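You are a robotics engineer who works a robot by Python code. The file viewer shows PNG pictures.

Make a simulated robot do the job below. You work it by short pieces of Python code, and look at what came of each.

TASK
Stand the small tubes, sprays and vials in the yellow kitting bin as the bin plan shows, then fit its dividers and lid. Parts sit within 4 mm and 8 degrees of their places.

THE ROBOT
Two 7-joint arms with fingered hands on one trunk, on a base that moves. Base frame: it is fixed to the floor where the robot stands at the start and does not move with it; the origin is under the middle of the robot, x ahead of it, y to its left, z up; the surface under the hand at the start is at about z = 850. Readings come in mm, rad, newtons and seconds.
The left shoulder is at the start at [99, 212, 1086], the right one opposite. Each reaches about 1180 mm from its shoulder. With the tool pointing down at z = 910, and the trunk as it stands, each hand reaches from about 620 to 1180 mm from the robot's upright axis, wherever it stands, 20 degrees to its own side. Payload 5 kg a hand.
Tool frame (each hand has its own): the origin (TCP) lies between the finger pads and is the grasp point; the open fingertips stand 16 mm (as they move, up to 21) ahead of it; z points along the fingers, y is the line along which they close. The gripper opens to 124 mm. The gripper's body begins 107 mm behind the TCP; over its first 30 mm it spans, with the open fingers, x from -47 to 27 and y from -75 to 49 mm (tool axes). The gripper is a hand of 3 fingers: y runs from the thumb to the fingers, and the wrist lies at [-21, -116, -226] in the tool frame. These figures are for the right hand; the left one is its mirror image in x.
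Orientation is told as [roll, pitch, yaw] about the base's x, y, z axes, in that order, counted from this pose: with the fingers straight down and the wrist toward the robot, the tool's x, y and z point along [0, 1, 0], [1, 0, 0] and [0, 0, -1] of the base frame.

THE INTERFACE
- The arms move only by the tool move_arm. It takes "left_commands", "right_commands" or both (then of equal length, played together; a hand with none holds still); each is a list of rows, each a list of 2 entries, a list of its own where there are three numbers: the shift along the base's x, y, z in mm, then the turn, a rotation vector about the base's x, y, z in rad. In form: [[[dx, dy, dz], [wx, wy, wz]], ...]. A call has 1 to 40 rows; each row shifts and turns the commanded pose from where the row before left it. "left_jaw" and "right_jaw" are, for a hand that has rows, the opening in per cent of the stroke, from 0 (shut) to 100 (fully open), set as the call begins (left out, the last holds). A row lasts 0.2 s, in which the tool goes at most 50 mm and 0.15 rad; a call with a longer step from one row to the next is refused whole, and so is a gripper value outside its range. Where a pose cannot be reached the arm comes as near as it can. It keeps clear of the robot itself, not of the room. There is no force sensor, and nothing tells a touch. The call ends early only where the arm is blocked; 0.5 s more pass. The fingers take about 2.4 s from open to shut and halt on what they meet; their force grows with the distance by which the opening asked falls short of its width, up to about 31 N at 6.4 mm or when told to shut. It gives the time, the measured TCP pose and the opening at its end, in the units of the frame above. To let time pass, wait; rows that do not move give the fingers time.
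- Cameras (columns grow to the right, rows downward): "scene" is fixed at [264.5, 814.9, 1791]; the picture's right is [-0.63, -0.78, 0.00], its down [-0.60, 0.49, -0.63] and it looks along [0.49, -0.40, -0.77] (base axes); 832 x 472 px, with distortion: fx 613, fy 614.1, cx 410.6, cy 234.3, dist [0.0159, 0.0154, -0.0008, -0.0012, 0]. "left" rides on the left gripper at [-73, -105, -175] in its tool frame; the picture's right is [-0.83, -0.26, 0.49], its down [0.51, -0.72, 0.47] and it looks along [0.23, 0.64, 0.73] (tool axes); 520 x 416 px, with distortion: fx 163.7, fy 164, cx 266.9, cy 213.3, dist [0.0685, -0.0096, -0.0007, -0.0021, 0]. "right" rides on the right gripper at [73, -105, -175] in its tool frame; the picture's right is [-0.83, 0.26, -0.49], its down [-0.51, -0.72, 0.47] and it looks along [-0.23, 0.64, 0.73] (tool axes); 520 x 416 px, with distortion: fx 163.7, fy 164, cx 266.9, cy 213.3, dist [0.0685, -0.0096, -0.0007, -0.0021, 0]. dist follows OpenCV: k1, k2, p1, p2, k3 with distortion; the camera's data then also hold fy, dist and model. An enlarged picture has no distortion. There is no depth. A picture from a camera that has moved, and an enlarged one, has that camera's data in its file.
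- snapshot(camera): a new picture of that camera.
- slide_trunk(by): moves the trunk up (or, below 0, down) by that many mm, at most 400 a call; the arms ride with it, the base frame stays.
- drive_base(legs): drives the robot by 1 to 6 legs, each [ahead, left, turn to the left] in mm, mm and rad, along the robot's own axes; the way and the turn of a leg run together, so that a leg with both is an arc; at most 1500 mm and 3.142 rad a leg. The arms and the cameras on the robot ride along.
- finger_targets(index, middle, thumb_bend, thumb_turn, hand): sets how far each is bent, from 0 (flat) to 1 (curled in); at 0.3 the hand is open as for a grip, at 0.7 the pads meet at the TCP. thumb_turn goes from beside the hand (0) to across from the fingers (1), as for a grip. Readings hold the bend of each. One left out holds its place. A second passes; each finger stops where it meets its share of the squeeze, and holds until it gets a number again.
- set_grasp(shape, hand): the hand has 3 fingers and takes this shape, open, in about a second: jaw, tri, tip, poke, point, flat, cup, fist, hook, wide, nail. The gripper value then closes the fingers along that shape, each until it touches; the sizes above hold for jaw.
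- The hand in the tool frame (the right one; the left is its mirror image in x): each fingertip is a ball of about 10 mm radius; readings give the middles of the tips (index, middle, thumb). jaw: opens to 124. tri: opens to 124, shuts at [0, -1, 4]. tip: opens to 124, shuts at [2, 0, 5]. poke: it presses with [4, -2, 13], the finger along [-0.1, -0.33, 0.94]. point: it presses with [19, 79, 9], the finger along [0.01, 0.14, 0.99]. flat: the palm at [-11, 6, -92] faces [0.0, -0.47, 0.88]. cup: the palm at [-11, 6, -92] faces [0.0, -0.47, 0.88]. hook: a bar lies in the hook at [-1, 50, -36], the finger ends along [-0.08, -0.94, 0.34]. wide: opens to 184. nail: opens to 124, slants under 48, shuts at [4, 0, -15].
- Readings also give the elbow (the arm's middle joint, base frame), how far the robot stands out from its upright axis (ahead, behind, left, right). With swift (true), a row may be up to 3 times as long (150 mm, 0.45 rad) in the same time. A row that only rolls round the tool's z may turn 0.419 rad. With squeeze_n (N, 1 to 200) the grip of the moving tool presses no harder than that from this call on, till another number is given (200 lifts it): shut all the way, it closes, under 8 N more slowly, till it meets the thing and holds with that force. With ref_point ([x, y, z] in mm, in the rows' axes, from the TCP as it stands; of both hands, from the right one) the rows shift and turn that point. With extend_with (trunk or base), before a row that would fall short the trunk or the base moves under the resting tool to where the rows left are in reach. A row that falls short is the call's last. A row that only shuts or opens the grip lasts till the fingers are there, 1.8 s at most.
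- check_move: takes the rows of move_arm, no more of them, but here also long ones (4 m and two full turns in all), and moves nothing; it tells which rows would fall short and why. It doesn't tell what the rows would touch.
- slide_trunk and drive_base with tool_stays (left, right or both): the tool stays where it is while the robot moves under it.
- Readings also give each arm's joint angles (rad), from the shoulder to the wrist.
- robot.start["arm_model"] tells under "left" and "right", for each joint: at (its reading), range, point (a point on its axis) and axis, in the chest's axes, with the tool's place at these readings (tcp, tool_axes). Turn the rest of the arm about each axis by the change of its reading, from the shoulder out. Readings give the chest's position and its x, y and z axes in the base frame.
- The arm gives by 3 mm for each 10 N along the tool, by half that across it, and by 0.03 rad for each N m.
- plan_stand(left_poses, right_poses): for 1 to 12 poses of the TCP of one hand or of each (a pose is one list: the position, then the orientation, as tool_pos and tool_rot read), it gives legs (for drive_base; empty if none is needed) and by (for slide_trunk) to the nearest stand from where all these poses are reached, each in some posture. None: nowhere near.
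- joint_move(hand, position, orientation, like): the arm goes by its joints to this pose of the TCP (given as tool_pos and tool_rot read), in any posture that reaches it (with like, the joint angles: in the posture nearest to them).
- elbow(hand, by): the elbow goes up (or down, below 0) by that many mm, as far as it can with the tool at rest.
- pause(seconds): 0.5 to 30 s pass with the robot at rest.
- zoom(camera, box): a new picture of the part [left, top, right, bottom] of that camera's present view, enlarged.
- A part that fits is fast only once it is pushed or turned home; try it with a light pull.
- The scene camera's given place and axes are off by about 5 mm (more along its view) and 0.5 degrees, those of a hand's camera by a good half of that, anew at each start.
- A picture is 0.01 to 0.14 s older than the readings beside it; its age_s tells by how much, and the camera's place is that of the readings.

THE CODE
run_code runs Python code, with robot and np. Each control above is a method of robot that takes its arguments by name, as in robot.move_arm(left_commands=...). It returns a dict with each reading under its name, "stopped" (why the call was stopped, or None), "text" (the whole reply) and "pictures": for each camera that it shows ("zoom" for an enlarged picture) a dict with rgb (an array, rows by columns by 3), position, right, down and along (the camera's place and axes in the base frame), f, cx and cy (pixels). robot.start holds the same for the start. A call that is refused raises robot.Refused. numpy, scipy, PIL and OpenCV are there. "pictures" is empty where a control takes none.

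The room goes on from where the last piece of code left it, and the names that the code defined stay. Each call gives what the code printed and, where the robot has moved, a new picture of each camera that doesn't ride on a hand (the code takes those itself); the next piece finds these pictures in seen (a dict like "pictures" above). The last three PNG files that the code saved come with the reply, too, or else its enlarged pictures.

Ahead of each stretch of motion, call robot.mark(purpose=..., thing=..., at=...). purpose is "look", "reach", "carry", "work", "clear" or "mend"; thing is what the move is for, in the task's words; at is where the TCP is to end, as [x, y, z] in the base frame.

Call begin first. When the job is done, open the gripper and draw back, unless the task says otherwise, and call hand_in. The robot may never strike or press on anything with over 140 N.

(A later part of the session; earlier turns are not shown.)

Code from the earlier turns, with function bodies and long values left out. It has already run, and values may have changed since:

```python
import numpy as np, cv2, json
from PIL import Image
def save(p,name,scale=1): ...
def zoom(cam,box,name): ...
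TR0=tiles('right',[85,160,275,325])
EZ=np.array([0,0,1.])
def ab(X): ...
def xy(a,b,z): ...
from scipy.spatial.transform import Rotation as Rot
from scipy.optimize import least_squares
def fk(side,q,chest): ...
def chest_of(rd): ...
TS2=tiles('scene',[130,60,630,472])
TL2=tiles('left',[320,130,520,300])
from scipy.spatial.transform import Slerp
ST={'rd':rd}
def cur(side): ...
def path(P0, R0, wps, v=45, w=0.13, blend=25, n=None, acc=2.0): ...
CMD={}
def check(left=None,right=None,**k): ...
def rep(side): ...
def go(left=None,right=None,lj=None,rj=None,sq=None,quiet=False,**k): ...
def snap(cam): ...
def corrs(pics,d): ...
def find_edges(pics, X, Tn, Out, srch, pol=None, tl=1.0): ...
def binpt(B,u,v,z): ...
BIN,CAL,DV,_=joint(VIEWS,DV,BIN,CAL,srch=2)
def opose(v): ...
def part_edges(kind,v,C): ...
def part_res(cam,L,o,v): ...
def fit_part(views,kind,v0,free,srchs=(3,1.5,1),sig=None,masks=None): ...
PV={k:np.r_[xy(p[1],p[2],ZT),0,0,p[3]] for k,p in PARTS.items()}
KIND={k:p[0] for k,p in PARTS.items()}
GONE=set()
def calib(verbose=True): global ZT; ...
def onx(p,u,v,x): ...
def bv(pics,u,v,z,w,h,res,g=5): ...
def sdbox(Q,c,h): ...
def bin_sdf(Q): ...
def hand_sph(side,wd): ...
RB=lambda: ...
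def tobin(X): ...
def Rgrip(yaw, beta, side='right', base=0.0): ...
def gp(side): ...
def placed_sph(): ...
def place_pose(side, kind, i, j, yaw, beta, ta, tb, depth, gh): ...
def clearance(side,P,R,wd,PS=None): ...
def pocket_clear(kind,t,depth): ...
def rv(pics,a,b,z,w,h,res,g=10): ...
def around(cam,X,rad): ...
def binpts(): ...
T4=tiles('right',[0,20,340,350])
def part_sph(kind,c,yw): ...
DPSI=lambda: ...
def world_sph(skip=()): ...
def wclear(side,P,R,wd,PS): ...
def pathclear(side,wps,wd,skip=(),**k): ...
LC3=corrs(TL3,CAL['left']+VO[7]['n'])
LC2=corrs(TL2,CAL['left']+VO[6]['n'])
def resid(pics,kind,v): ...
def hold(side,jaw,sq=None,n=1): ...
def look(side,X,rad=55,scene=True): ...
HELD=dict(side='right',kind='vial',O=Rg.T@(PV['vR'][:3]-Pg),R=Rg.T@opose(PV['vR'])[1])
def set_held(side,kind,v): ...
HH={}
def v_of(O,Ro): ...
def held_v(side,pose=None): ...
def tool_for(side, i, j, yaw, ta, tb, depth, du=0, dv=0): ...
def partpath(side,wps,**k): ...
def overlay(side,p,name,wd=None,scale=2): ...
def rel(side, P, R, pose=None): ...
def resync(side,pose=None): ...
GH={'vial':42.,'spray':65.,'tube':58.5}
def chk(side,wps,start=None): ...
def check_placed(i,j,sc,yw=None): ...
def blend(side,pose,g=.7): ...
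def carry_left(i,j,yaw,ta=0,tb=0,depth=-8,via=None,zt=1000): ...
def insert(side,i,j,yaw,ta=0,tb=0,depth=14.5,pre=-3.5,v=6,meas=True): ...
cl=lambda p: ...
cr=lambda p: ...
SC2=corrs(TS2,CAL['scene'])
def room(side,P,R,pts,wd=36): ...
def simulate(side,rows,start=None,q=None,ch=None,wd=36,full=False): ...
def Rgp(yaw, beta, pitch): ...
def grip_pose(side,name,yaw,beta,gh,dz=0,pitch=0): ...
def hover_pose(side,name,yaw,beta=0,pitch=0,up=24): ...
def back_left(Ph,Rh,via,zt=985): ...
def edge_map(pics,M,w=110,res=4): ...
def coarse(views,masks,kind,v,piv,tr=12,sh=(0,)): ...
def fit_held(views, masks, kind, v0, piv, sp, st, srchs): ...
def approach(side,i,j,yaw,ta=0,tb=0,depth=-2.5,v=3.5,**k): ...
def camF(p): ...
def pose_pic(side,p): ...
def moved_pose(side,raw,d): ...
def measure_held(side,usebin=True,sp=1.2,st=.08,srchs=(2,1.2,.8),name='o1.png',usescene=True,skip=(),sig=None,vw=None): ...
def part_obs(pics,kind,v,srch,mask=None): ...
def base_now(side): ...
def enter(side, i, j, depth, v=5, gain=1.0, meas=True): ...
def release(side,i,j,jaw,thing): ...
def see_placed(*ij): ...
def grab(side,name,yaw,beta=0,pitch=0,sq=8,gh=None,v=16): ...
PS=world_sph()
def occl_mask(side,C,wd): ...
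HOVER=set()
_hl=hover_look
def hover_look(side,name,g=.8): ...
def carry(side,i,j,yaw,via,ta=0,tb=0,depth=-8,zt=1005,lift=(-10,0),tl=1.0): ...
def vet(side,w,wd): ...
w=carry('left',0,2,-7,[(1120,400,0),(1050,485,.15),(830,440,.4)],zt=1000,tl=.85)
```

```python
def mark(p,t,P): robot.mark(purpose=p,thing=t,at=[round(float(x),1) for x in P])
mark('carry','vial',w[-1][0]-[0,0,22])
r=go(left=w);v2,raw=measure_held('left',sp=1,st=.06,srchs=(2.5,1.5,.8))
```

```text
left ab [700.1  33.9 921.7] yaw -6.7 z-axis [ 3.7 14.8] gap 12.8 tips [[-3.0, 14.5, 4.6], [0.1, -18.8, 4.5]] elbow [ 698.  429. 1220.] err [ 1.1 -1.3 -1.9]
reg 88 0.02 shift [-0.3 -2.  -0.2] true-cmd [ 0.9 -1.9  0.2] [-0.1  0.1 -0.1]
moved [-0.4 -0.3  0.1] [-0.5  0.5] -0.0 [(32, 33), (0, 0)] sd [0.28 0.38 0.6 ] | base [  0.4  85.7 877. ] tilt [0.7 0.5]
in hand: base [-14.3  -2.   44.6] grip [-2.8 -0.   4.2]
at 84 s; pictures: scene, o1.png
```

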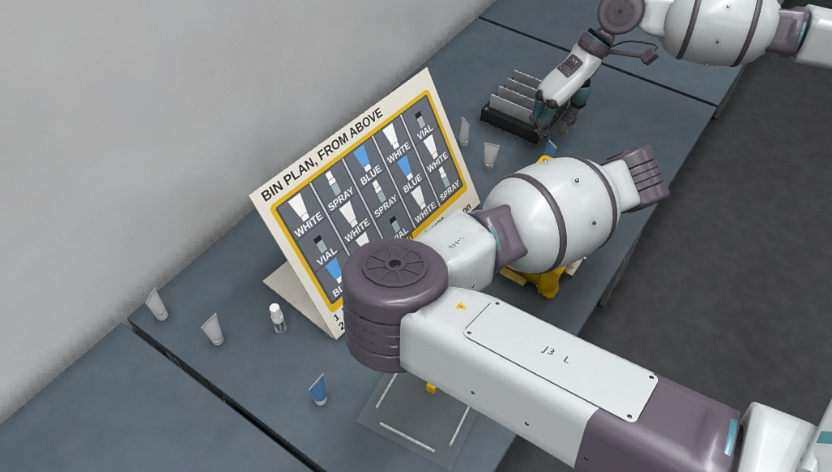

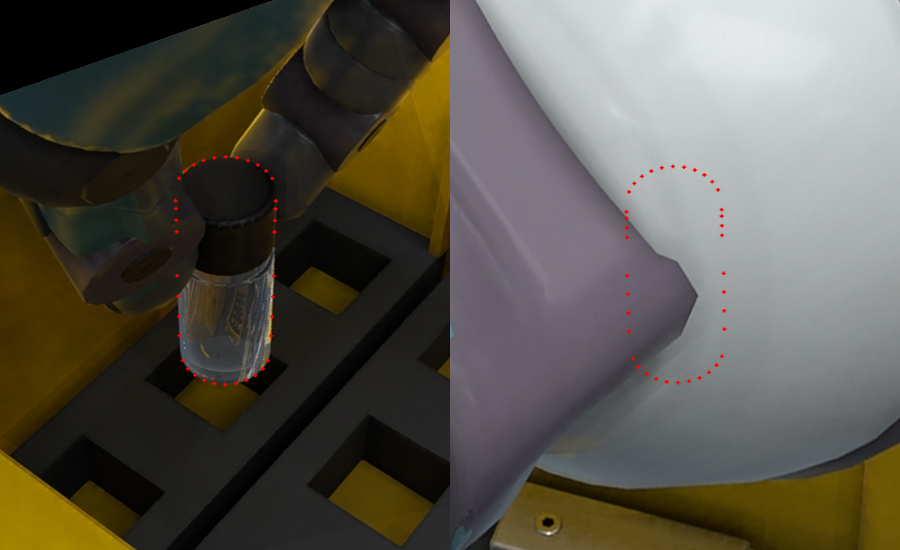

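```python
enter('left',0,2,4.5)
```

```text
left ab [699.4  35.8 909.7] yaw -6.7 z-axis [ 3.7 14.8] gap 12.8 tips [[-3.0, 14.5, 4.6], [0.1, -18.8, 4.5]] elbow [ 697.  429. 1211.] err [-0.1  0.3 -1.3]
reg 79 0.03 shift [-0.4 -1.3 -0.1] true-cmd [ 0.7  0.  -0.2] [-0.1 -0.  -0. ]
moved [0.1 0.1 0. ] [ 0.1 -0. ] -0.0 [(30, 31), (0, 0)] sd [0.18 0.25 0.27] | base [  0.7  88.  864. ] tilt [0.6 0.4]
in hand: base [-14.2  -2.   44.6] grip [-2.8  0.   4.2]
at 86 s; pictures: scene, o1.png
```

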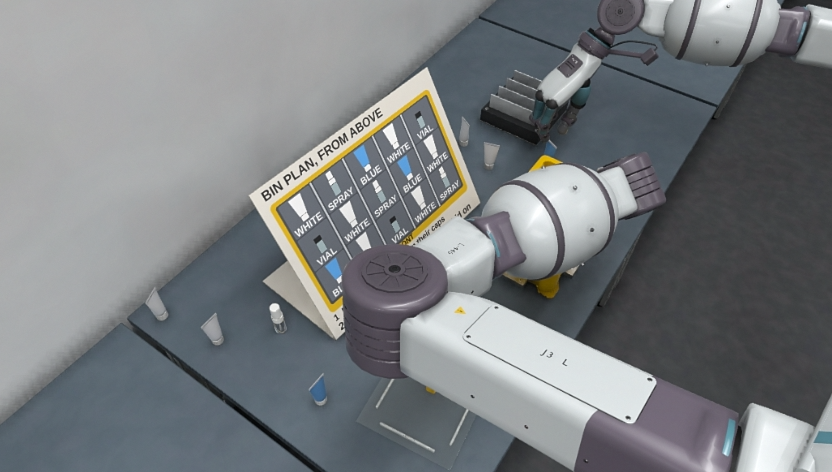

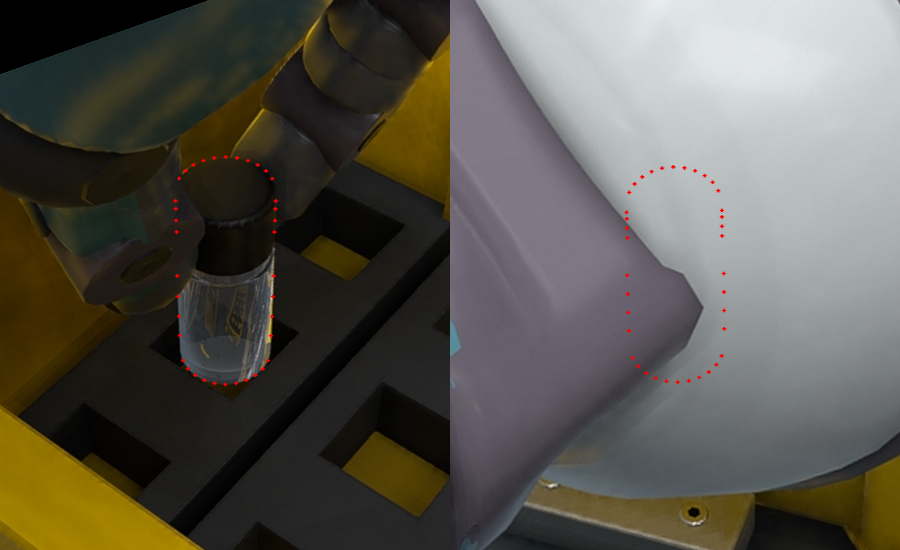

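```python
enter('left',0,2,14.5,meas=False);release('left',0,2,20,'vial')
PS=world_sph(['bR','sL0'])
for bet in(0,10,20):
  for t in(0,3,5,7):
    print(bet,t,end=': ')
    for dep in(8,13):
        print(dep,max((round(float(clearance('left',*place_pose('left','spray',-1,-2,yaw,bet,t,t,dep,65)[:2],20,PS)[0]),1),yaw) for yaw in range(-66,-25,2)),end=' ')
    print('| tube',end=' ')
    for dep in(8,13):
        print(dep,max((round(float(clearance('right',*place_pose('right','tube',-1,2,yaw,-bet,t,-t,dep,58.5)[:2],9,PS)[0]),1),yaw) for yaw in range(20,76,2)),end=' ')
    print()
```

```text
left ab [700.   36.2 899.1] yaw -6.6 z-axis [ 3.7 14.8] gap 12.8 tips [[-3.0, 14.5, 4.6], [0.1, -18.8, 4.5]] elbow [ 694.  428. 1209.] err [ 0.7  0.8 -1.9]
open clearance 8.1
left ab [699.8  36.5 899.2] yaw -6.7 z-axis [ 3.7 14.8] gap 23.8 tips [[-1.7, 23.1, 4.7], [-0.6, -23.0, 4.3]] elbow [ 695.  426. 1206.] err [ 0.5  1.1 -1.8]
0 0: 8 (-2.2, -38) 13 (-3.9, -40) | tube 8 (-2.9, 32) 13 (-4.4, 34) 
0 3: 8 (1.3, -38) 13 (-1.8, -36) | tube 8 (0.4, 32) 13 (-2.3, 38) 
0 5: 8 (3.4, -38) 13 (0.1, -34) | tube 8 (2.6, 32) 13 (-0.4, 38) 
0 7: 8 (4.8, -34) 13 (2.3, -34) | tube 8 (4.4, 32) 13 (1.8, 38) 
10 0: 8 (-1.0, -40) 13 (-2.6, -40) | tube 8 (-1.1, 34) 13 (-3.1, 36) 
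10 3: 8 (2.2, -40) 13 (-0.3, -38) | tube 8 (2.2, 34) 13 (-0.5, 38) 
10 5: 8 (4.5, -38) 13 (1.9, -36) | tube 8 (4.3, 34) 13 (1.7, 38) 
10 7: 8 (6.3, -38) 13 (3.9, -36) | tube 8 (5.9, 36) 13 (3.9, 40) 
20 0: 8 (-0.1, -40) 13 (-1.4, -40) | tube 8 (0.7, 36) 13 (-1.9, 38) 
20 3: 8 (3.4, -40) 13 (1.4, -38) | tube 8 (3.8, 36) 13 (1.4, 40) 
20 5: 8 (5.7, -40) 13 (3.3, -38) | tube 8 (5.3, 36) 13 (3.2, 40) 
20 7: 8 (7.5, -38) 13 (4.6, -40) | tube 8 (6.7, 40) 13 (5.0, 42)
at 88 s; pictures: scene
```

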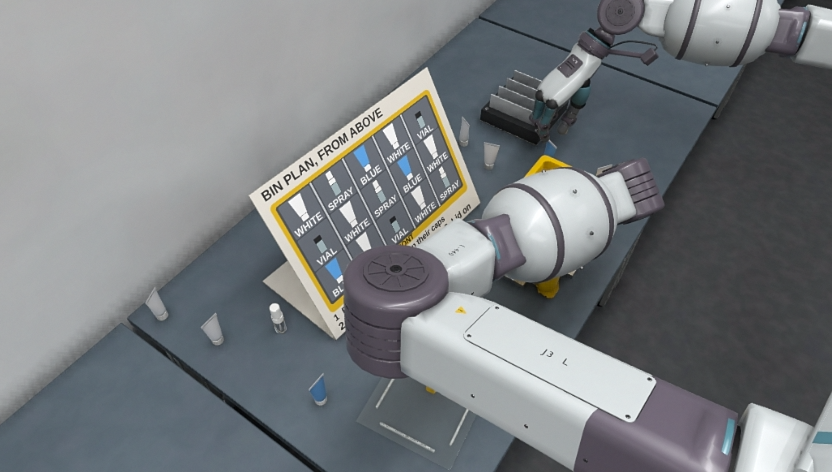

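```python
def grip_pose(side,name,yaw,beta,gh,dz=0,pitch=0):
    R=Rgp(yaw,beta,pitch)
    if KIND[name]=='tube':R=R@Rot.from_rotvec([0,0,np.radians(8 if side=='right' else -8)]).as_matrix()
    return PV[name][:3]+(gh+dz)*EZ-R@gp(side),R
def back(side,Ph,Rh,via,zt=985):
    P,R=CMD[side];sl=Slerp([0,1],Rot.from_matrix([R,Rh]));Rm=lambda t:sl(t).as_matrix()
    up=-R[:,2]*.5+EZ*.5;up/=up[2]
    w=[(P+20*up,R,14),(P+up*(max(zt-20,P[2]+40)-P[2]),R,35)]
    for aa,bb,t in via:w.append((xy(aa,bb,zt+10),Rm(t),48))
    w+=[(Ph+[0,0,28],Rh,45),(Ph,Rh,22)];return w
Pl,Rl=hover_pose('left','sL0',-70,15)
wl=back('left',Pl,Rl,[(680,150,.4)]);vet('left',wl,24)
Pr,Rr=hover_pose('right','bR',PV['bR'][5],-17,4);wr=[(Pr,Rr)];vet('right',wr,24)
print(wclear('right',*grip_pose('right','bR',PV['bR'][5],-17,58.5,0,4),24,world_sph(['bR'])))
ch=chest_of(ST['rd'])
P_,R_,_,_=place_pose('right','tube',-1,2,36,-17,3.5,-3.5,9,58.5);R_=RB()@R_@Rot.from_rotvec([0,0,np.radians(8)]).as_matrix()
print(chk('right',[(Pr,Rr),(xy(700,-100,1020),R_),(binpt(BIN,*P_)+[0,0,90],R_),(binpt(BIN,*P_),R_)]))
print(simulate('right',path(*CMD['right'],[(Pr,Rr),(xy(700,-100,1020),R_),(binpt(BIN,*P_)+[0,0,90],R_),(binpt(BIN,*P_),R_)])))
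```

```text
hand 5.5 [38.5, 27.0, 17.6] part None
left 17 board 128 wall 447 elbowz 1218 marg 0.10 err 0 elbow [ 308.  889. 1271.] q [ 1.71  1.56 -1.61  2.18  2.02 -0.92 -0.68] | ['every row is in reach']
hand 20.9 [21.8, 21.2, 20.9] part None
right 4 board 156 wall 353 elbowz 1175 marg 0.75 err 0 elbow [ 360. -437. 1175.] q [ 1.45  1.11 -1.1   1.44  2.04 -1.26 -0.8 ] | ['every row is in reach']
30.84557215891629
right hand would fall short: row 4 (row 4: the arm would meet the other arm; short by 35.0 mm and 0.0 rad; the last pose is in reach with the trunk moved by -50.0 mm; with extend_with the robot looks for a place from which the rows are in reach)
right fingertips at the last pose, as now bent (base frame): [[644.0, 222.0, 915.0], [655.0, 180.0, 970.0], [616.0, 189.0, 920.0]]
board 143 wall 362 elbowz 1161 marg 0.27 err 0 elbow [ 334. -443. 1161.] q [ 1.36  1.15 -1.23  2.2   1.31 -0.85  0.52]
at 88 s; pictures: scene
```

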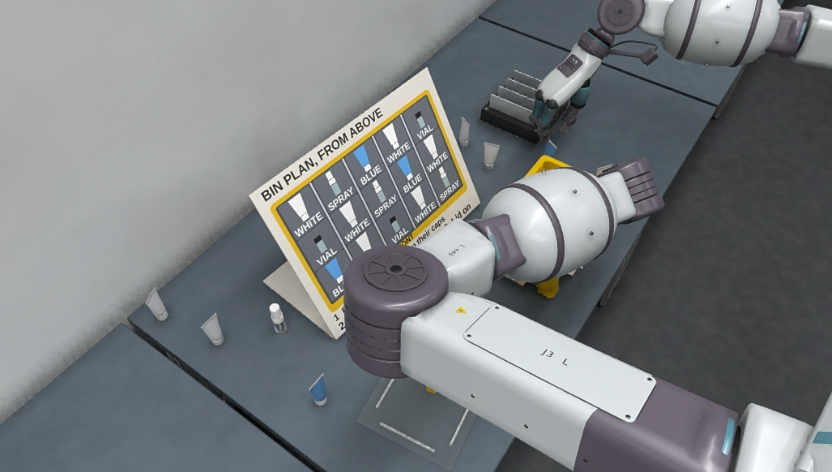

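```python
for y in(-85,-95,-105):
    Pl,Rl=hover_pose('left','sL0',y,15);wl=back('left',Pl,Rl,[(700,150,.4)]);print(y);vet('left',wl,24)
```

```text
-85
hand 5.4 [38.5, 26.9, 17.6] part None
left 18 board 128 wall 447 elbowz 1218 marg 0.17 err 0 elbow [ 343.  880. 1261.] q [ 1.69  1.48 -1.57  2.12  2.08 -1.08 -0.89] | ['every row is in reach']
-95
hand 5.7 [39.0, 27.2, 17.7] part None
left 18 board 129 wall 442 elbowz 1218 marg 0.20 err 0 elbow [ 367.  873. 1254.] q [ 1.69  1.43 -1.55  2.09  2.1  -1.19 -1.01] | ['every row is in reach']
-105
hand 5.7 [39.2, 27.2, 17.6] part None
left 19 board 129 wall 425 elbowz 1218 marg 0.22 err 0 elbow [ 390.  865. 1247.] q [ 1.68  1.37 -1.53  2.06  2.11 -1.3  -1.12] | ['every row is in reach']
at 88 s; pictures: scene
```

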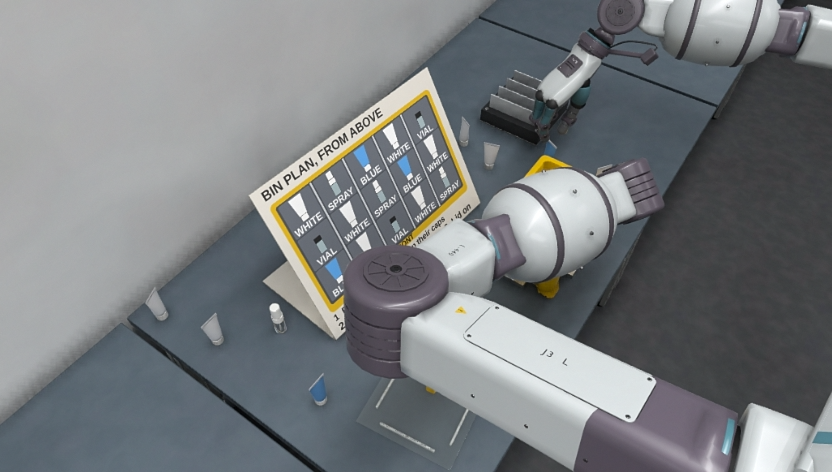

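```python
Pl,Rl=hover_pose('left','sL0',-95,15);wl=back('left',Pl,Rl,[(700,150,.4)])
mark('reach','spray and blue tube',Pl-[0,0,30])
r=go(left=wl,right=wr)
print(hover_look('left','sL0'));a=np.array(Image.open('o1.png'))
print(hover_look('right','bR'));Image.fromarray(np.hstack([a,np.array(Image.open('o1.png'))])).save('o1.png')
save(snap('right'),'r.png',2)
```

```text
left ab [611.1 491.2 948.7] yaw -95.1 z-axis [-14.8   1.3] gap 23.8 tips [[-1.7, 23.1, 4.7], [-0.6, -23.0, 4.3]] elbow [ 366.  869. 1267.] err [0.2 3.1 0.4]
right ab [ 794.8 -236.3  943.6] yaw 55.2 z-axis [-13.3  10.8] gap 23.3 tips [[1.8, 21.5, 6.0], [-0.4, -22.7, 2.6]] elbow [ 360. -437. 1185.] err [ 1.5  1.  -0.2]
sL0 hand-world [-0.6 -1.1  0. ] 0.0 [(29, 31)] pic-cmd [-1.   3.6  1.1] read-cmd [0.2 3.1 0.4]
True
bR hand-world [0.9 0.9 0. ] 1.6 [(21, 21)] pic-cmd [ 1.4  0.5 -0.3] read-cmd [ 1.5  1.  -0.2]
True
at 92 s; pictures: scene, o1.png, r.png
```

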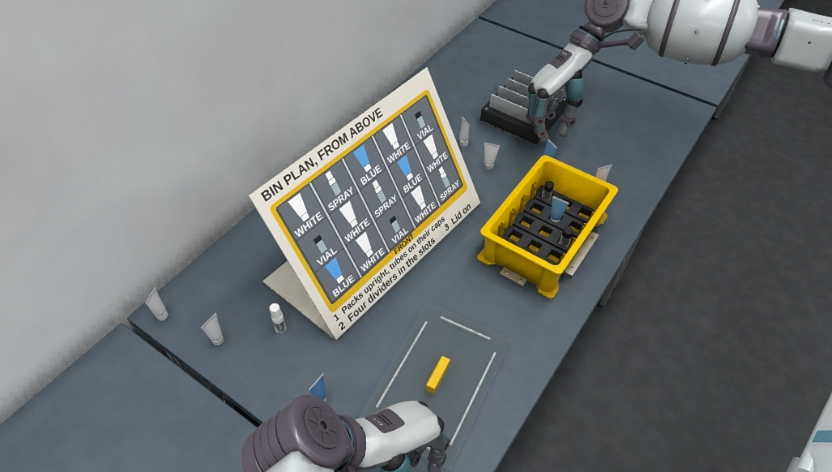

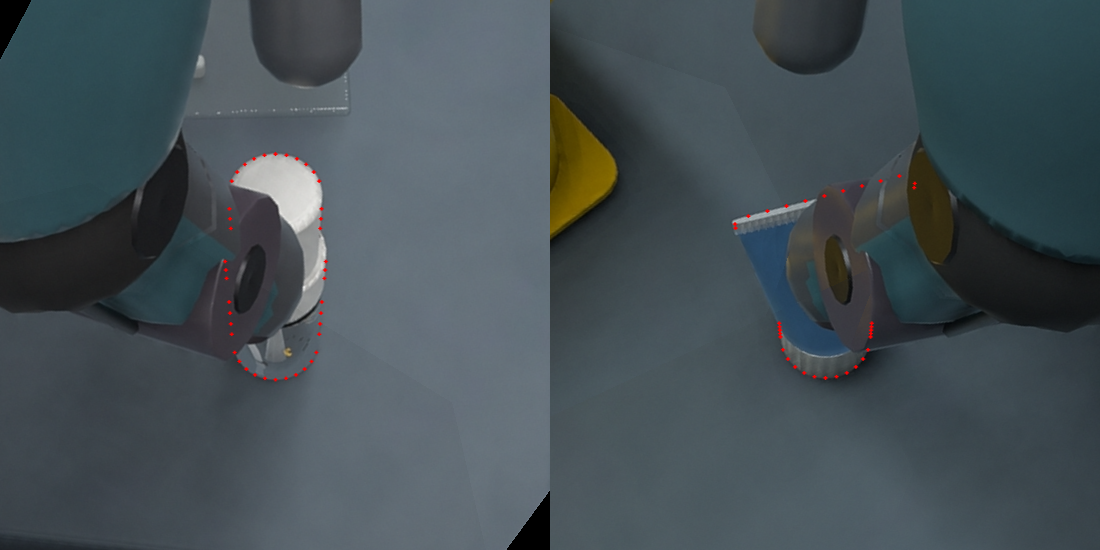

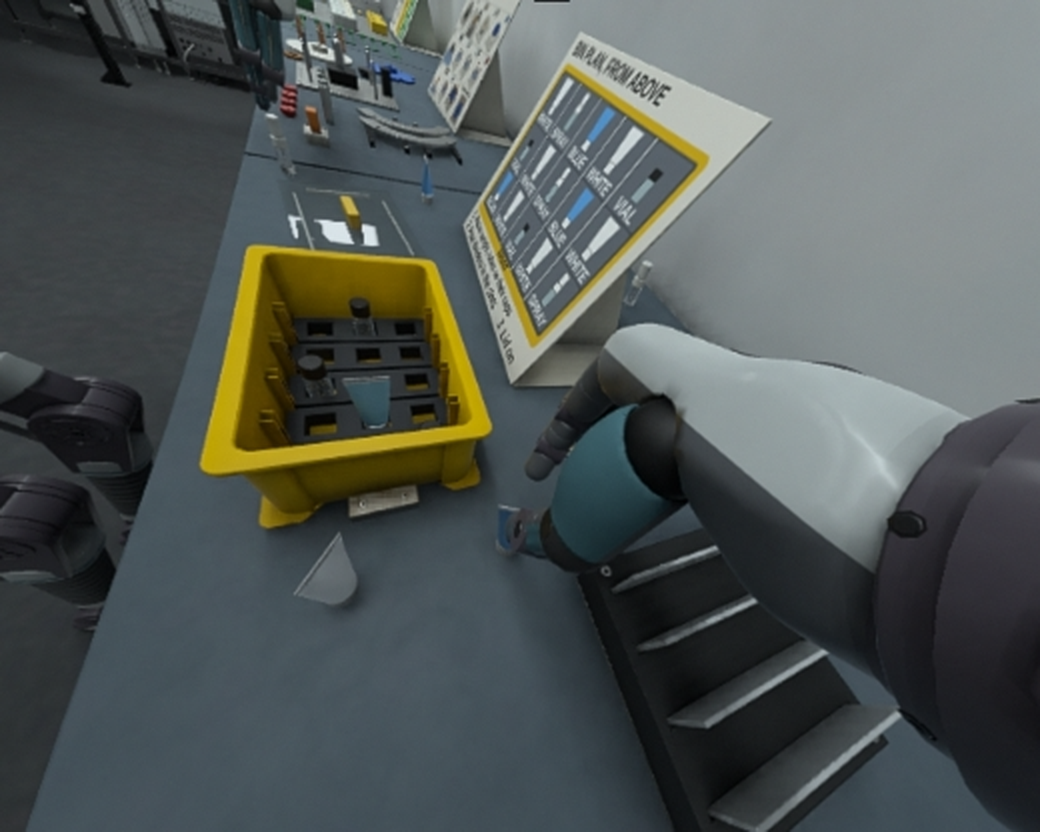

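```python
def grab2(G,sq=8,v=16):
    W={};PR={};J={}
    for side,(name,yaw,beta,pitch) in G.items():
        P,R=grip_pose(side,name,yaw,beta,GH[KIND[name]],0,pitch);W[side]=[(P,R,v)];PR[side]=(P,R)
        if KIND[name]!='tube' and ST['rd'][side+'_finger_gap']<28:J[side[0]+'j']=25
        elif KIND[name]=='tube' and ST['rd'][side+'_finger_gap']<15:J[side[0]+'j']=16
    go(**W,**J)
    kw={}
    for s in G:kw[s+'_commands']=[[[0,0,0],[0,0,0]]];kw[s+'_jaw']=0.
    ST['rd']=robot.move_arm(**kw,squeeze_n=sq);ims=[]
    for side,(name,*_) in G.items():
        rep(side);GONE.add(name);P,R=PR[side];O,Ro=opose(PV[name]);HH[side]=dict(side=side,name=name,kind=KIND[name],O=R.T@(O-P),R=R.T@Ro)
    for side in G:
        measure_held(side,False,sp=1.5,st=.06,srchs=(3,2,1.2,.8));ims.append(np.array(Image.open('o1.png')))
    Image.fromarray(np.vstack(ims)).save('o1.png')
grab2({'left':('sL0',-95,15,0),'right':('bR',PV['bR'][5],-17,4)})
```

```text
left ab [610.9 487.1 917. ] yaw -95.1 z-axis [-14.8   1.3] gap 28.7 tips [[-2.5, 24.5, 4.1], [0.0, -25.9, 4.3]] elbow [ 375.  865. 1256.] err [-0.  -1.  -1.3]
right ab [ 793.3 -237.5  912.7] yaw 55.9 z-axis [-13.7  11.1] gap 23.3 tips [[1.8, 21.5, 6.0], [-0.4, -22.7, 2.6]] elbow [ 361. -432. 1175.] err [-0.  -0.2  0.9]
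left ab [610.5 487.2 917. ] yaw -95.1 z-axis [-14.7   1.3] gap 12.0 tips [[-2.7, 14.8, 4.8], [-0.1, -17.0, 2.9]] elbow [ 376.  869. 1259.] err [-0.4 -0.9 -1.3]
right ab [ 793.1 -237.7  913.2] yaw 55.8 z-axis [-13.6  11. ] gap 0.0 tips [[3.6, 4.4, 4.8], [0.4, -16.7, 3.7]] elbow [ 361. -432. 1175.] err [-0.2 -0.3  1.4]
moved [ 1.  -1.4  1.3] [ 0.3 -1.8] 0.0 [(23, 27), (0, 0)] sd [0.27 0.51 1.13] | base [-84.1 542.1 850.5] tilt [-1.8  0.2]
in hand: base [16.3  0.1 65.5] grip [-2.5  0.   3.3]
moved [ 0.8 -1.1 -0. ] [-1.2 -2.3] -1.9 [(17, 17), (7, 18)] sd [0.12 0.13 0.21] | base [  89.7 -184.   850. ] tilt [-1.6  1.6]
in hand: base [-17.4  -3.1  59.7] grip [ 2.6 -1.2  4.8]
at 95 s; pictures: scene, o1.png
```

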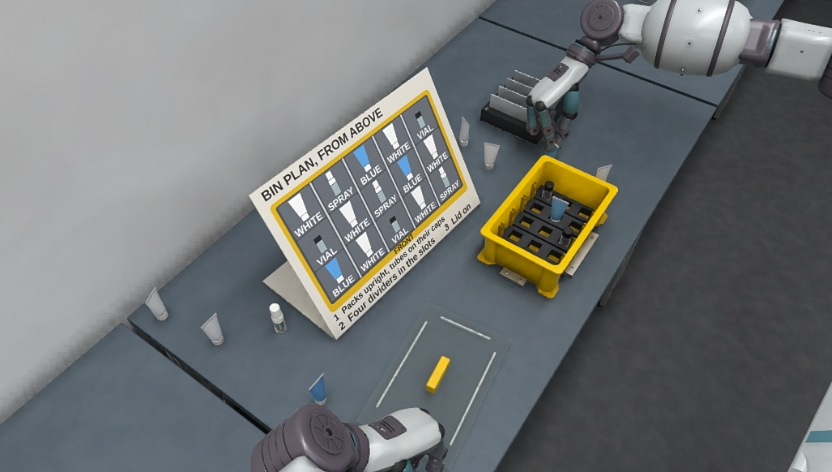

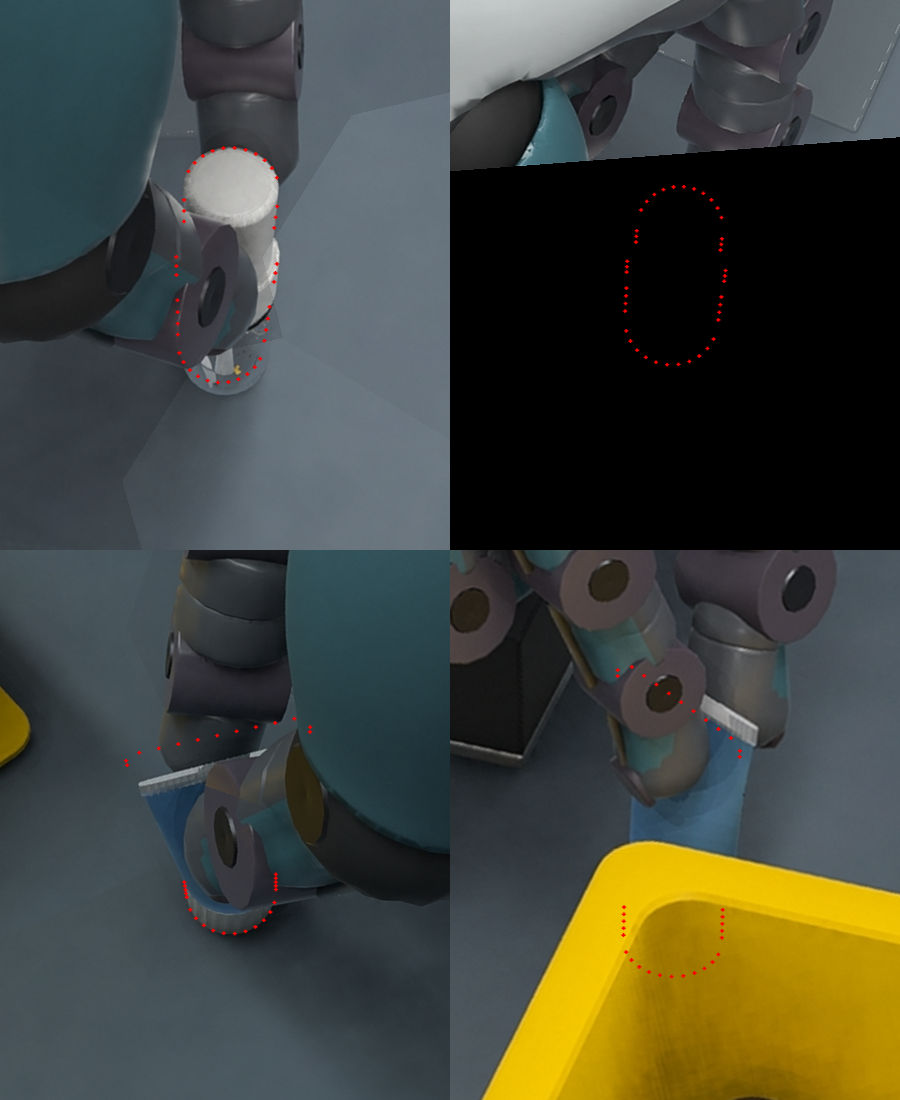

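```python
YOFF={'left':1.3,'right':0.5}
def reprior(side):
    h=HH[side];ti,_,tt=ST['rd'][side+'_fingertips'];gh=GH[h['kind']];G=h['O']+gh*h['R'][:,2]
    G2=G.copy();G2[1]=(ti[1]-9.5+tt[1]+11)/2+YOFF[side];z=(G2-h['O']);z/=np.linalg.norm(z)
    h['R']=Rot.align_vectors([z],[h['R'][:,2]])[0].as_matrix()@h['R']
_pe=part_edges
def part_edges(kind,v,C):
    L,T,N,tag=_pe(kind,v,C)
    if kind=='tube':return L,T,N,tag
    O,R=opose(v);c=R.T@(C-O);h=np.array([c[0],c[1],0]);h/=np.linalg.norm(h);s=np.cross(EZ,h);E=[]
    zz,r=COLLAR[kind]
    for t in np.radians(np.linspace(-50,50,7)):
        n=h*np.cos(t)+s*np.sin(t);T_=np.cross(EZ,n);X=n*r+zz*EZ;m=np.cross(T_,c-X);m/=np.linalg.norm(m);m*=np.sign(m@n);E.append((X,T_,m))
    return np.vstack([L,[e[0] for e in E]]),np.vstack([T,[e[1] for e in E]]),np.vstack([N,[e[2] for e in E]]),np.r_[tag,[4]*7]
COLLAR={'vial':(34.,9.3),'spray':(34.,9.6)}
def part_obs(pics,kind,v,srch,mask=None):
    L,T,N,tag=part_edges(kind,v,pics[0]['position']);O,R=opose(v);X=L@R.T+O
    if mask is not None: k=mask(X,L,tag);L,T,N,tag,X=L[k],T[k],N[k],tag[k],X[k]
    W_=np.array([-.2,-.2,-1.2])
    pol=[W_ if (kind=='tube' or (kind=='spray' and l[2]>32)) else (-W_ if kind=='vial' and t==4 else None) for t,l in zip(tag,L)]
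    o=find_edges(pics,X,T@R.T,N@R.T,srch,pol);o=o[o[:,5]>.1];i=o[:,0].astype(int);return L[i],o,tag[i]
for k in('sL1','vL1'):
  for p in(SC2,LC3,LC2):
    v,q,(ob,es)=fit_part([p],KIND[k],PV[k],[0,1],srchs=(2,1.5,1.5));L,o,tag=ob[0];print(k,q,np.round(-es[0][tag==4],2))
reprior('right');measure_held('right',False,sp=1.5,st=.06,srchs=(3,2,1.2,.8))
```

```text
sL1 [(43, 49)] [0.31 0.71 0.08 0.93 0.07 0.77 0.34]
sL1 [(47, 47)] [0.11 0.22 0.21 0.41 0.2  0.23 0.04]
sL1 [(48, 49)] [ 0.19  0.25 -0.03 -0.05  0.04  0.09  0.16]
vL1 [(40, 45)] [0.08 0.14 0.12 0.1  0.12 0.13 1.31]
vL1 [(40, 44)] [ 1.28 -0.06  0.02  0.06  0.06 -0.04  1.22]
vL1 [(38, 43)] [-0.16 -0.03  0.08  0.11  0.07 -0.01 -0.13]
moved [-0.1  0.3  0.2] [1.2 1.3] 3.4 [(25, 25), (13, 24)] sd [0.11 0.12 0.14] | base [  89.6 -183.7  850.2] tilt [-2.7 -2.9]
in hand: base [-17.1  -3.   59.7] grip [ 1.2 -5.4  4.2]
at 95 s; pictures: o1.png
```

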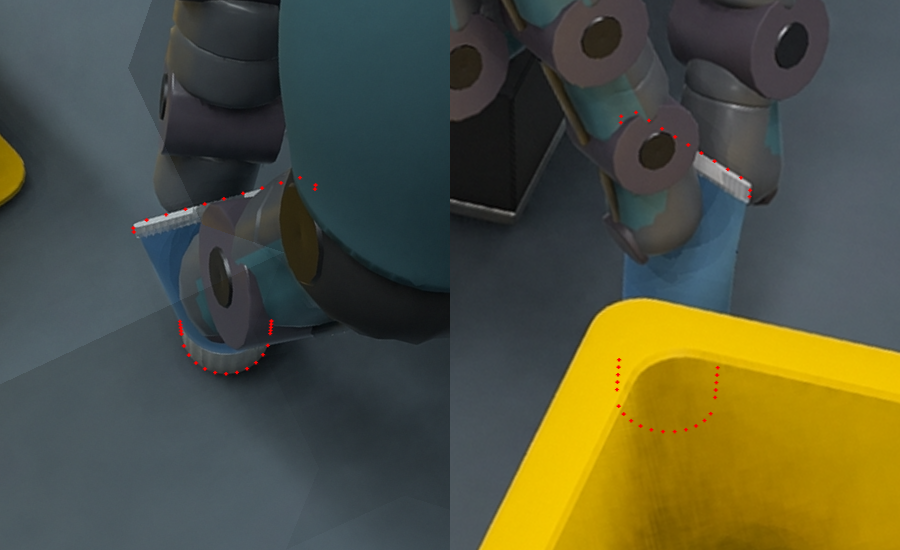

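```python
_hs=hand_sph
def hand_sph(side,wd):
    if not isinstance(wd,tuple):return _hs(side,wd)
    ti,tt=wd;A=_hs(side,2*(ti[1]-9.5));B=_hs(side,2*(-tt[1]-11))
    # thumb spheres from B, index spheres from A
    S=A.copy();S[:13]=B[:13];S[25]=B[25];S[27]=B[27];return S
def tips(side): t=ST['rd'][side+'_fingertips'];return (t[0],t[2])
def best_place(side,i,j,yaws,tilts,depth,wdo):
    PS=world_sph();out=[]
    for ta,tb in tilts:
        out.append(max((round(float(min(wclear(side,*tool_for(side,i,j,y,ta,tb,depth),w_,PS) for w_ in(tips(side),wdo))),1),y,ta,tb) for y in yaws))
    return out
for dep in(9,12):print(dep,best_place('right',-1,2,range(16,60,3),[(0,0),(2,-2),(3.5,-2),(2,-3.5),(3.5,-3.5),(5,-3),(5,-5)],dep,11))
```

```text
9 [(0.6, 25, 0, 0), (3.0, 25, 2, -2), (4.1, 22, 3.5, -2), (3.4, 28, 2, -3.5), (4.6, 25, 3.5, -3.5), (5.9, 22, 5, -3), (6.1, 25, 5, -5)]
12 [(-0.3, 28, 0, 0), (1.6, 28, 2, -2), (2.9, 25, 3.5, -2), (1.8, 31, 2, -3.5), (3.1, 28, 3.5, -3.5), (4.5, 25, 5, -3), (4.7, 28, 5, -5)]
at 95 s; pictures: none, as the robot has not moved
```

```python
w=carry('right',-1,2,26,[(720,-120,.5)],3.5,-3,depth=-14,zt=1008,lift=(0,0));vet('right',w,4)
mark('carry','blue tube',w[-1][0]-[0,0,24])
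r=go(right=w);v2,raw=measure_held('right',sp=1,st=.06,srchs=(2.5,1.5,.8))
```

```text
hand 11.7 [22.5, 13.5, 11.7] part 15.3
right 15 board 152 wall 354 elbowz 1168 marg 0.28 err 0 elbow [ 332. -443. 1168.] q [ 1.34  1.14 -1.19  2.21  1.31 -0.88  0.59] | ['every row is in reach']
right ab [669.3  29.7 946.2] yaw 26.6 z-axis [-13.7  18.3] gap 1.2 tips [[3.2, 8.7, 5.7], [-1.0, -12.4, 3.0]] elbow [ 339. -443. 1186.] err [1.6 0.1 2.2]
reg 83 0.02 shift [-0.4 -1.2  0.1] true-cmd [1.6 0.8 0.3] [ 0.4  0.3 -0.1]
moved [0.  0.4 0.3] [0.7 1.8] 3.1 [(22, 22), (1, 1)] sd [0.15 0.17 0.51] | base [-39.8  88.9 883.4] tilt [ 5.3 -4.5]
in hand: base [-16.7  -2.8  59.5] grip [ 0.1 -4.3  3.5]
at 98 s; pictures: scene, o1.png
```

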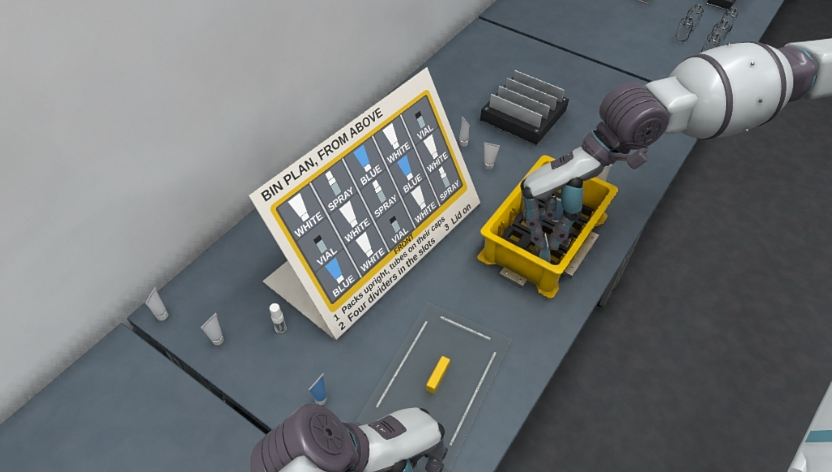

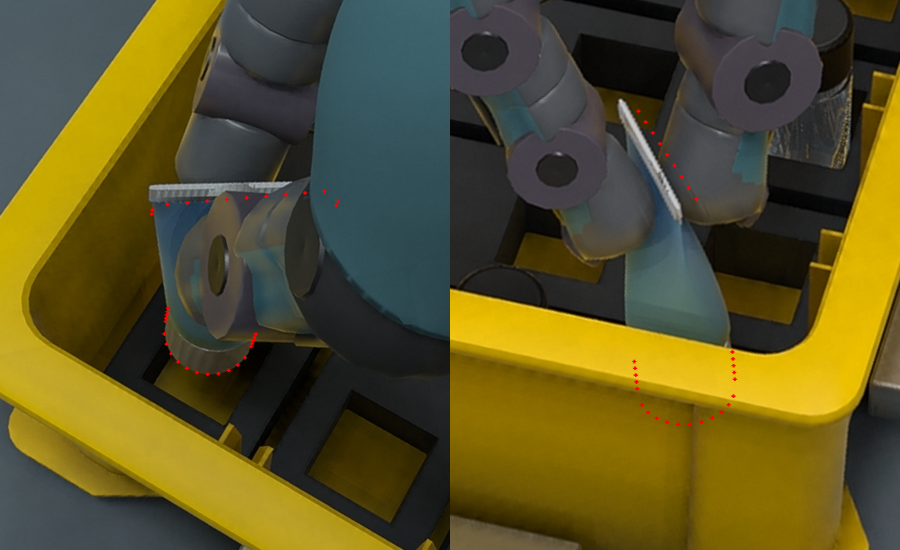

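```python
BODY={20:[10.9,10.0],27:[11.8,9.2],34:[12.7,8.0],41:[13.6,6.5],48:[14.6,4.7]}
_pe2=part_edges
def part_edges(kind,v,C):
    L,T,N,tag=_pe2(kind,v,C)
    if kind!='tube':return L,T,N,tag
    O,R=opose(v);c=R.T@(C-O);zs=np.array(sorted(BODY),float);A=np.array([BODY[z][0] for z in sorted(BODY)]);B=np.array([BODY[z][1] for z in sorted(BODY)])
    dA=np.gradient(A,zs);dB=np.gradient(B,zs);t=np.linspace(0,2*np.pi,361);E=[]
    for z,a,b,da,db in zip(zs,A,B,dA,dB):
        X=np.c_[b*np.cos(t),a*np.sin(t),t*0+z];Tt=np.c_[-b*np.sin(t),a*np.cos(t),t*0];Tz=np.c_[db*np.cos(t),da*np.sin(t),t*0+1]
        n=np.cross(Tt,Tz);n/=np.linalg.norm(n,axis=1)[:,None];s=(n*(c-X)).sum(1)
        for k in np.where(s[:-1]*s[1:]<0)[0]:
            tv=np.cross(n[k],c-X[k]);E.append((X[k],tv/np.linalg.norm(tv),n[k]))
    if not E:return L,T,N,tag
    return np.vstack([L,[e[0] for e in E]]),np.vstack([T,[e[1] for e in E]]),np.vstack([N,[e[2] for e in E]]),np.r_[tag,[5]*len(E)]
def part_obs(pics,kind,v,srch,mask=None):
    L,T,N,tag=part_edges(kind,v,pics[0]['position']);O,R=opose(v);X=L@R.T+O
    if mask is not None: k=mask(X,L,tag);L,T,N,tag,X=L[k],T[k],N[k],tag[k],X[k]
    W_=np.array([-.2,-.2,-1.2])
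    pol=[W_ if (kind=='tube' or (kind=='spray' and l[2]>32)) else (-W_ if kind=='vial' and t==4 else None) for t,l in zip(tag,L)]
    o=find_edges(pics,X,T@R.T,N@R.T,srch,pol);o=o[o[:,5]>.1];i=o[:,0].astype(int);return L[i],o,tag[i]
SC2=corrs(TS2,CAL['scene']);sets=[(SC2,k) for k in('wR1','wR2','wL1','wL2','bL1')]+[(corrs(T4,CAL['right']),'wR2'),(corrs(T4,CAL['right']),'wR3'),(corrs(TL2,CAL['left']),'wL2'),(corrs(TR0,CAL['right']),'wR2'),(corrs(TR0,CAL['right']),'wR1')]
vs=[fit_part([p],'tube',PV[k],[0,1,5],masks=[lambda X,L,tag:tag!=5])[0] for p,k in sets]
for it in range(3):
    D={z:[] for z in BODY}
    for (p,k),v in zip(sets,vs):
        L,o,tag=part_obs(p,'tube',v,1.8,lambda X,L,tag:tag==5);e=-part_res(p[0],L,o,v)
        for l,ee in zip(L,e):
            z=int(round(l[2]));a,b=BODY[z];n=np.array([l[0]/b**2,l[1]/a**2]);n/=np.linalg.norm(n);D[z].append((n[1]*l[1]/a,n[0]*l[0]/b,ee))
    for z in BODY:
        M=np.array(D[z]);x=least_squares(lambda x:M[:,:2]@x-M[:,2],[0,0],loss='cauchy',f_scale=.2).x;BODY[z]=[round(BODY[z][0]+x[0],2),round(BODY[z][1]+x[1],2)]
        if it==2:print(z,BODY[z],len(M),np.median(np.abs(M[:,2])).round(2))
def recentre(side):
    h=HH[side];ti,_,tt=ST['rd'][side+'_fingertips'];G=h['O']+GH[h['kind']]*h['R'][:,2]
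    dy=(ti[1]-9.5+tt[1]+11)/2+YOFF[side]-G[1]
    if abs(dy)>1.2:h['O']=h['O']+[0,dy,0]
recentre('right');v2,raw=measure_held('right',sp=1.5,st=.07,srchs=(2.5,1.5,.8))
```

```text
20 [np.float64(11.03), np.float64(10.26)] 20 0.03
27 [np.float64(11.9), np.float64(9.29)] 20 0.04
34 [np.float64(12.76), np.float64(7.96)] 20 0.06
41 [np.float64(13.66), np.float64(6.32)] 20 0.05
48 [np.float64(14.62), np.float64(4.37)] 20 0.07
reg 83 0.02 shift [-0.4 -1.2  0.1] true-cmd [1.6 0.8 0.3] [ 0.4  0.3 -0.1]
moved [-3.6 -2.   1.1] [-2.3  1.5] -3.5 [(30, 31), (15, 15)] sd [0.11 0.12 0.19] | base [-40.1  88.7 884.2] tilt [ 7.4 -2.7]
in hand: base [-16.5  -3.2  58.8] grip [ 0.9 -2.1  2.9]
at 98 s; pictures: o1.png
```

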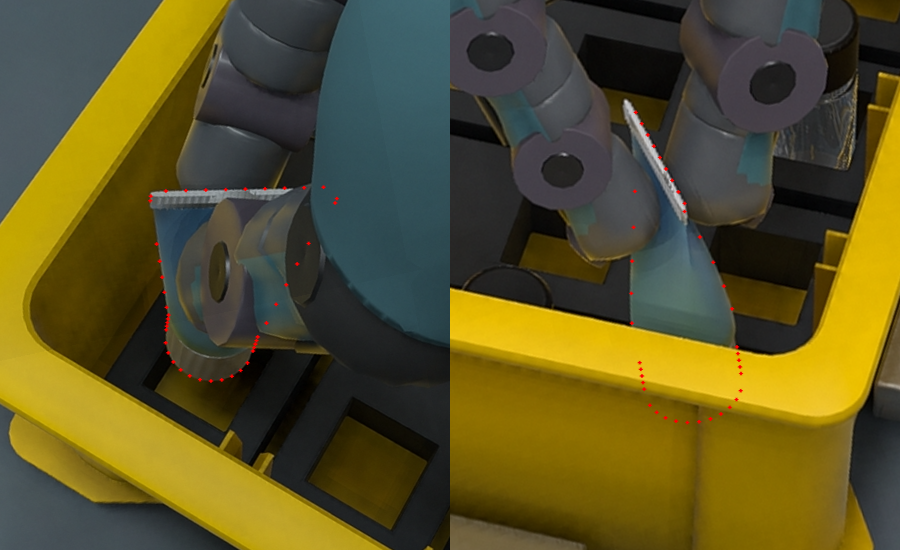

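```python
print(best_place('right',-1,2,range(16,60,2),[(3.5,-2.7),(4.5,-2.7),(5.5,-2.7),(4.5,-4)],10,9))
```

```text
[(1.1, 36, 3.5, -2.7), (1.9, 34, 4.5, -2.7), (2.8, 32, 5.5, -2.7), (2.5, 36, 4.5, -4)]
at 98 s; pictures: none, as the robot has not moved
```

```python
b=best_place('right',-1,2,range(16,60,2),[(6,-3.5)],9,9)[0];print(b)
_mh=measure_held
def measure_held(side,*a,**k):
    recentre(side);return _mh(side,*a,**k)
approach('right',-1,2,b[1],6,-3.5,depth=-4,v=5)
```

```text
(3.8, 32, 6, -3.5)
right ab [665.3  27.8 933.5] yaw 32.3 z-axis [-13.8  17.9] gap 1.2 tips [[3.2, 8.7, 5.7], [-1.0, -12.4, 3.0]] elbow [ 333. -447. 1180.] err [-1.1 -1.1  0.5]
reg 71 0.01 shift [ 1.  -0.2 -0.8] true-cmd [-0.9 -0.7 -0.7] [-0.2 -0.1 -0.3]
moved [-1.3 -0.8 -0.1] [-0.1  0.1] -0.2 [(30, 31), (18, 20)] sd [0.11 0.12 0.17] | base [-42.3  86.9 871.8] tilt [ 6.  -3.3]
in hand: base [-16.5  -3.2  58.9] grip [ 0.9 -2.   3.1]
at 100 s; pictures: scene, o1.png
```

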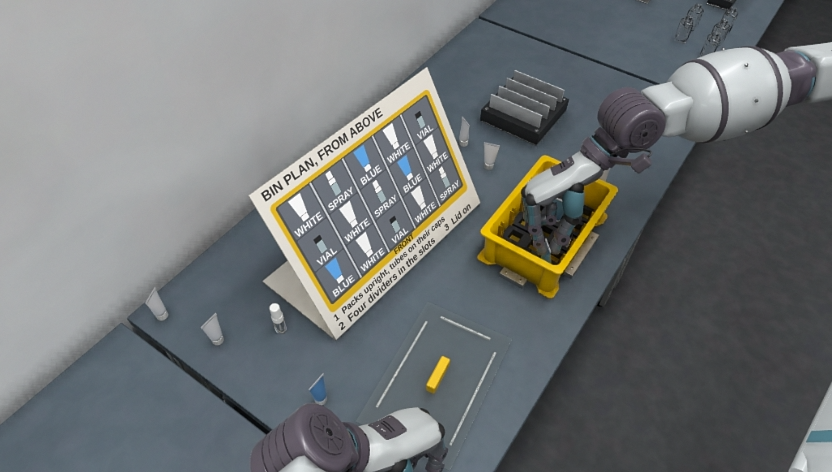

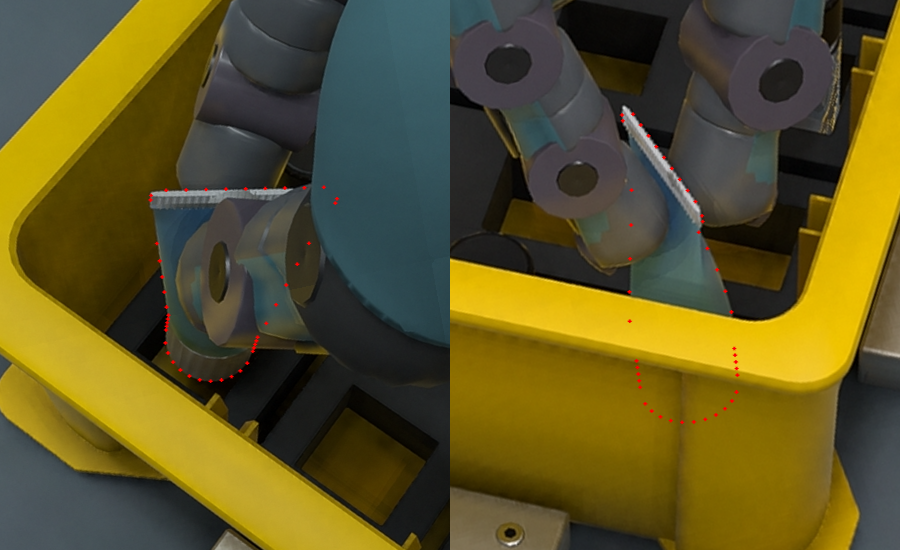

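```python
YOFF['right']=-0.5
def tipmid(side): ti,_,tt=ST['rd'][side+'_fingertips'];return (ti[1]-9.5+tt[1]+11)/2
def measure_held(side,*a,**k):
    h=HH[side]
    if 'mid' in h:
        dy=tipmid(side)-h['mid']
        if abs(dy)>1.2:
            gh=GH[h['kind']];G=h['O']+gh*h['R'][:,2]+[0,dy*.8,0];O=h['O']+[0,dy*.3,0];z=(G-O)/np.linalg.norm(G-O)
            h['R']=Rot.align_vectors([z],[h['R'][:,2]])[0].as_matrix()@h['R'];h['O']=O;k['sp']=max(k.get('sp',1.2),1.5);k['st']=max(k.get('st',.08),.05);k['srchs']=(3,2,1.2,.8)
    else: reprior(side)
    out=_mh(side,*a,**k);h['mid']=tipmid(side);return out
HH['right']['mid']=tipmid('right')
enter('right',-1,2,9.5)
```

```text
right ab [666.2  28.5 920.1] yaw 32.8 z-axis [-14.  18.] gap 1.2 tips [[3.2, 8.7, 5.7], [-1.0, -12.4, 3.0]] elbow [ 335. -445. 1179.] err [ 0.9 -1.   0.4]
reg 70 0.02 shift [-0.1  0.7 -0.7] true-cmd [ 0.1  0.1 -0.4] [0.  0.  0.5]
moved [ 1.2  1.1 -0.2] [ 1.1 -0.8] -0.0 [(25, 26), (13, 13)] sd [0.21 0.23 0.17] | base [-41.2  89.4 858.6] tilt [ 5.  -4.1]
in hand: base [-16.3  -1.6  59.2] grip [ 0.9 -1.7  3.2]
at 101 s; pictures: scene, o1.png
```

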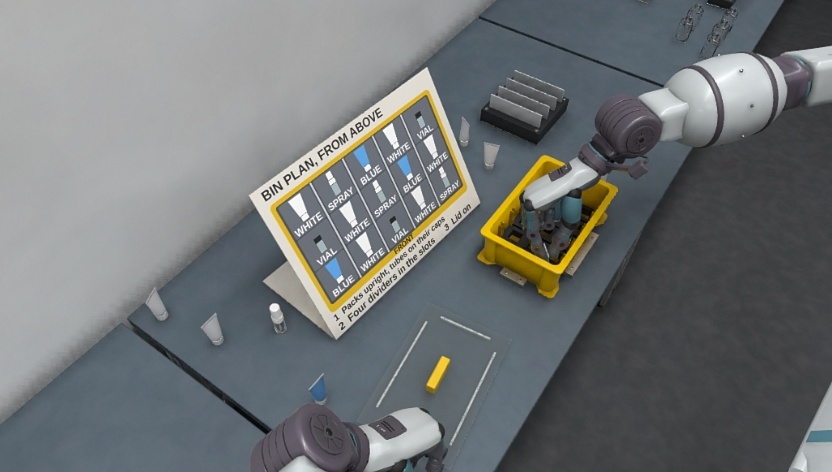

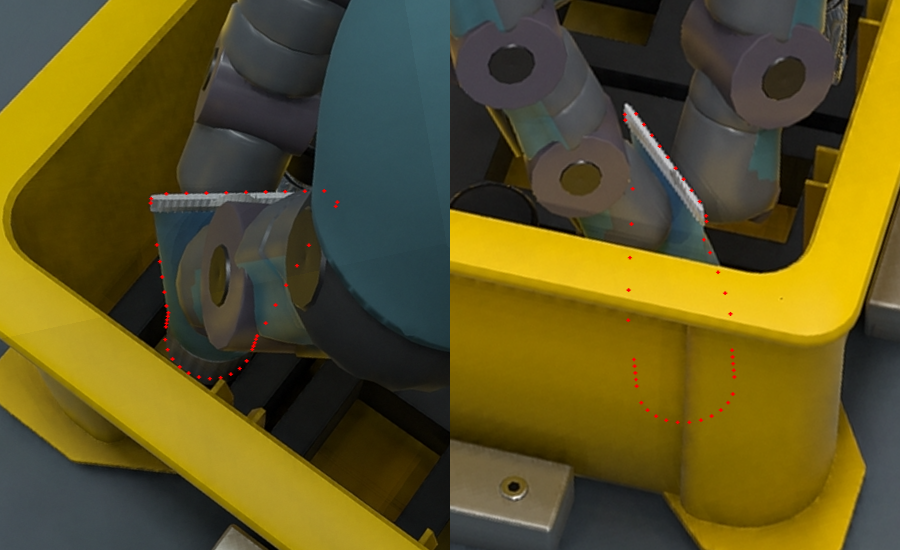

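```python
release('right',-1,2,8,'blue tube')
PV['wR1'][5]+=180
Pr,Rr=hover_pose('right','wR1',PV['wR1'][5],0,4)
wr=back('right',Pr,Rr,[(740,-90,.4)]);vet('right',wr,11)
mark('reach','white tube',Pr-[0,0,32]);r=go(right=wr)
print(hover_look('right','wR1'))
zoom('scene',[480,180,619,259],'za')
```

```text
open clearance 3.3
right ab [666.2  28.3 920.1] yaw 32.8 z-axis [-13.9  17.9] gap 8.4 tips [[2.2, 15.0, 6.5], [-0.3, -16.4, 3.3]] elbow [ 335. -445. 1179.] err [ 0.8 -1.2  0.4]
hand 4.4 [39.6, 26.8, 17.0] part None
right 14 board 50 wall 214 elbowz 1160 marg 0.34 err 0 elbow [ 498. -340. 1160.] q [ 1.56  0.75 -1.11  1.12  1.95 -1.58 -1.52] | ['every row is in reach']
right ab [ 891.2 -159.4  946.6] yaw 99.5 z-axis [-1.2  3.9] gap 8.3 tips [[2.2, 15.0, 6.5], [-0.3, -16.4, 3.3]] elbow [ 498. -344. 1170.] err [-0.5 -0.9  2.2]
wR1 hand-world [ 1.3 -0.2  0. ] 1.0 [(34, 35)] pic-cmd [ 0.1 -1.1  0.7] read-cmd [-0.5 -0.9  2.2]
True
za (474, 832, 3) {'f': 3674.7, 'cx': -416.3, 'cy': 325.3}
at 106 s; pictures: scene, o1.png, za.png
```

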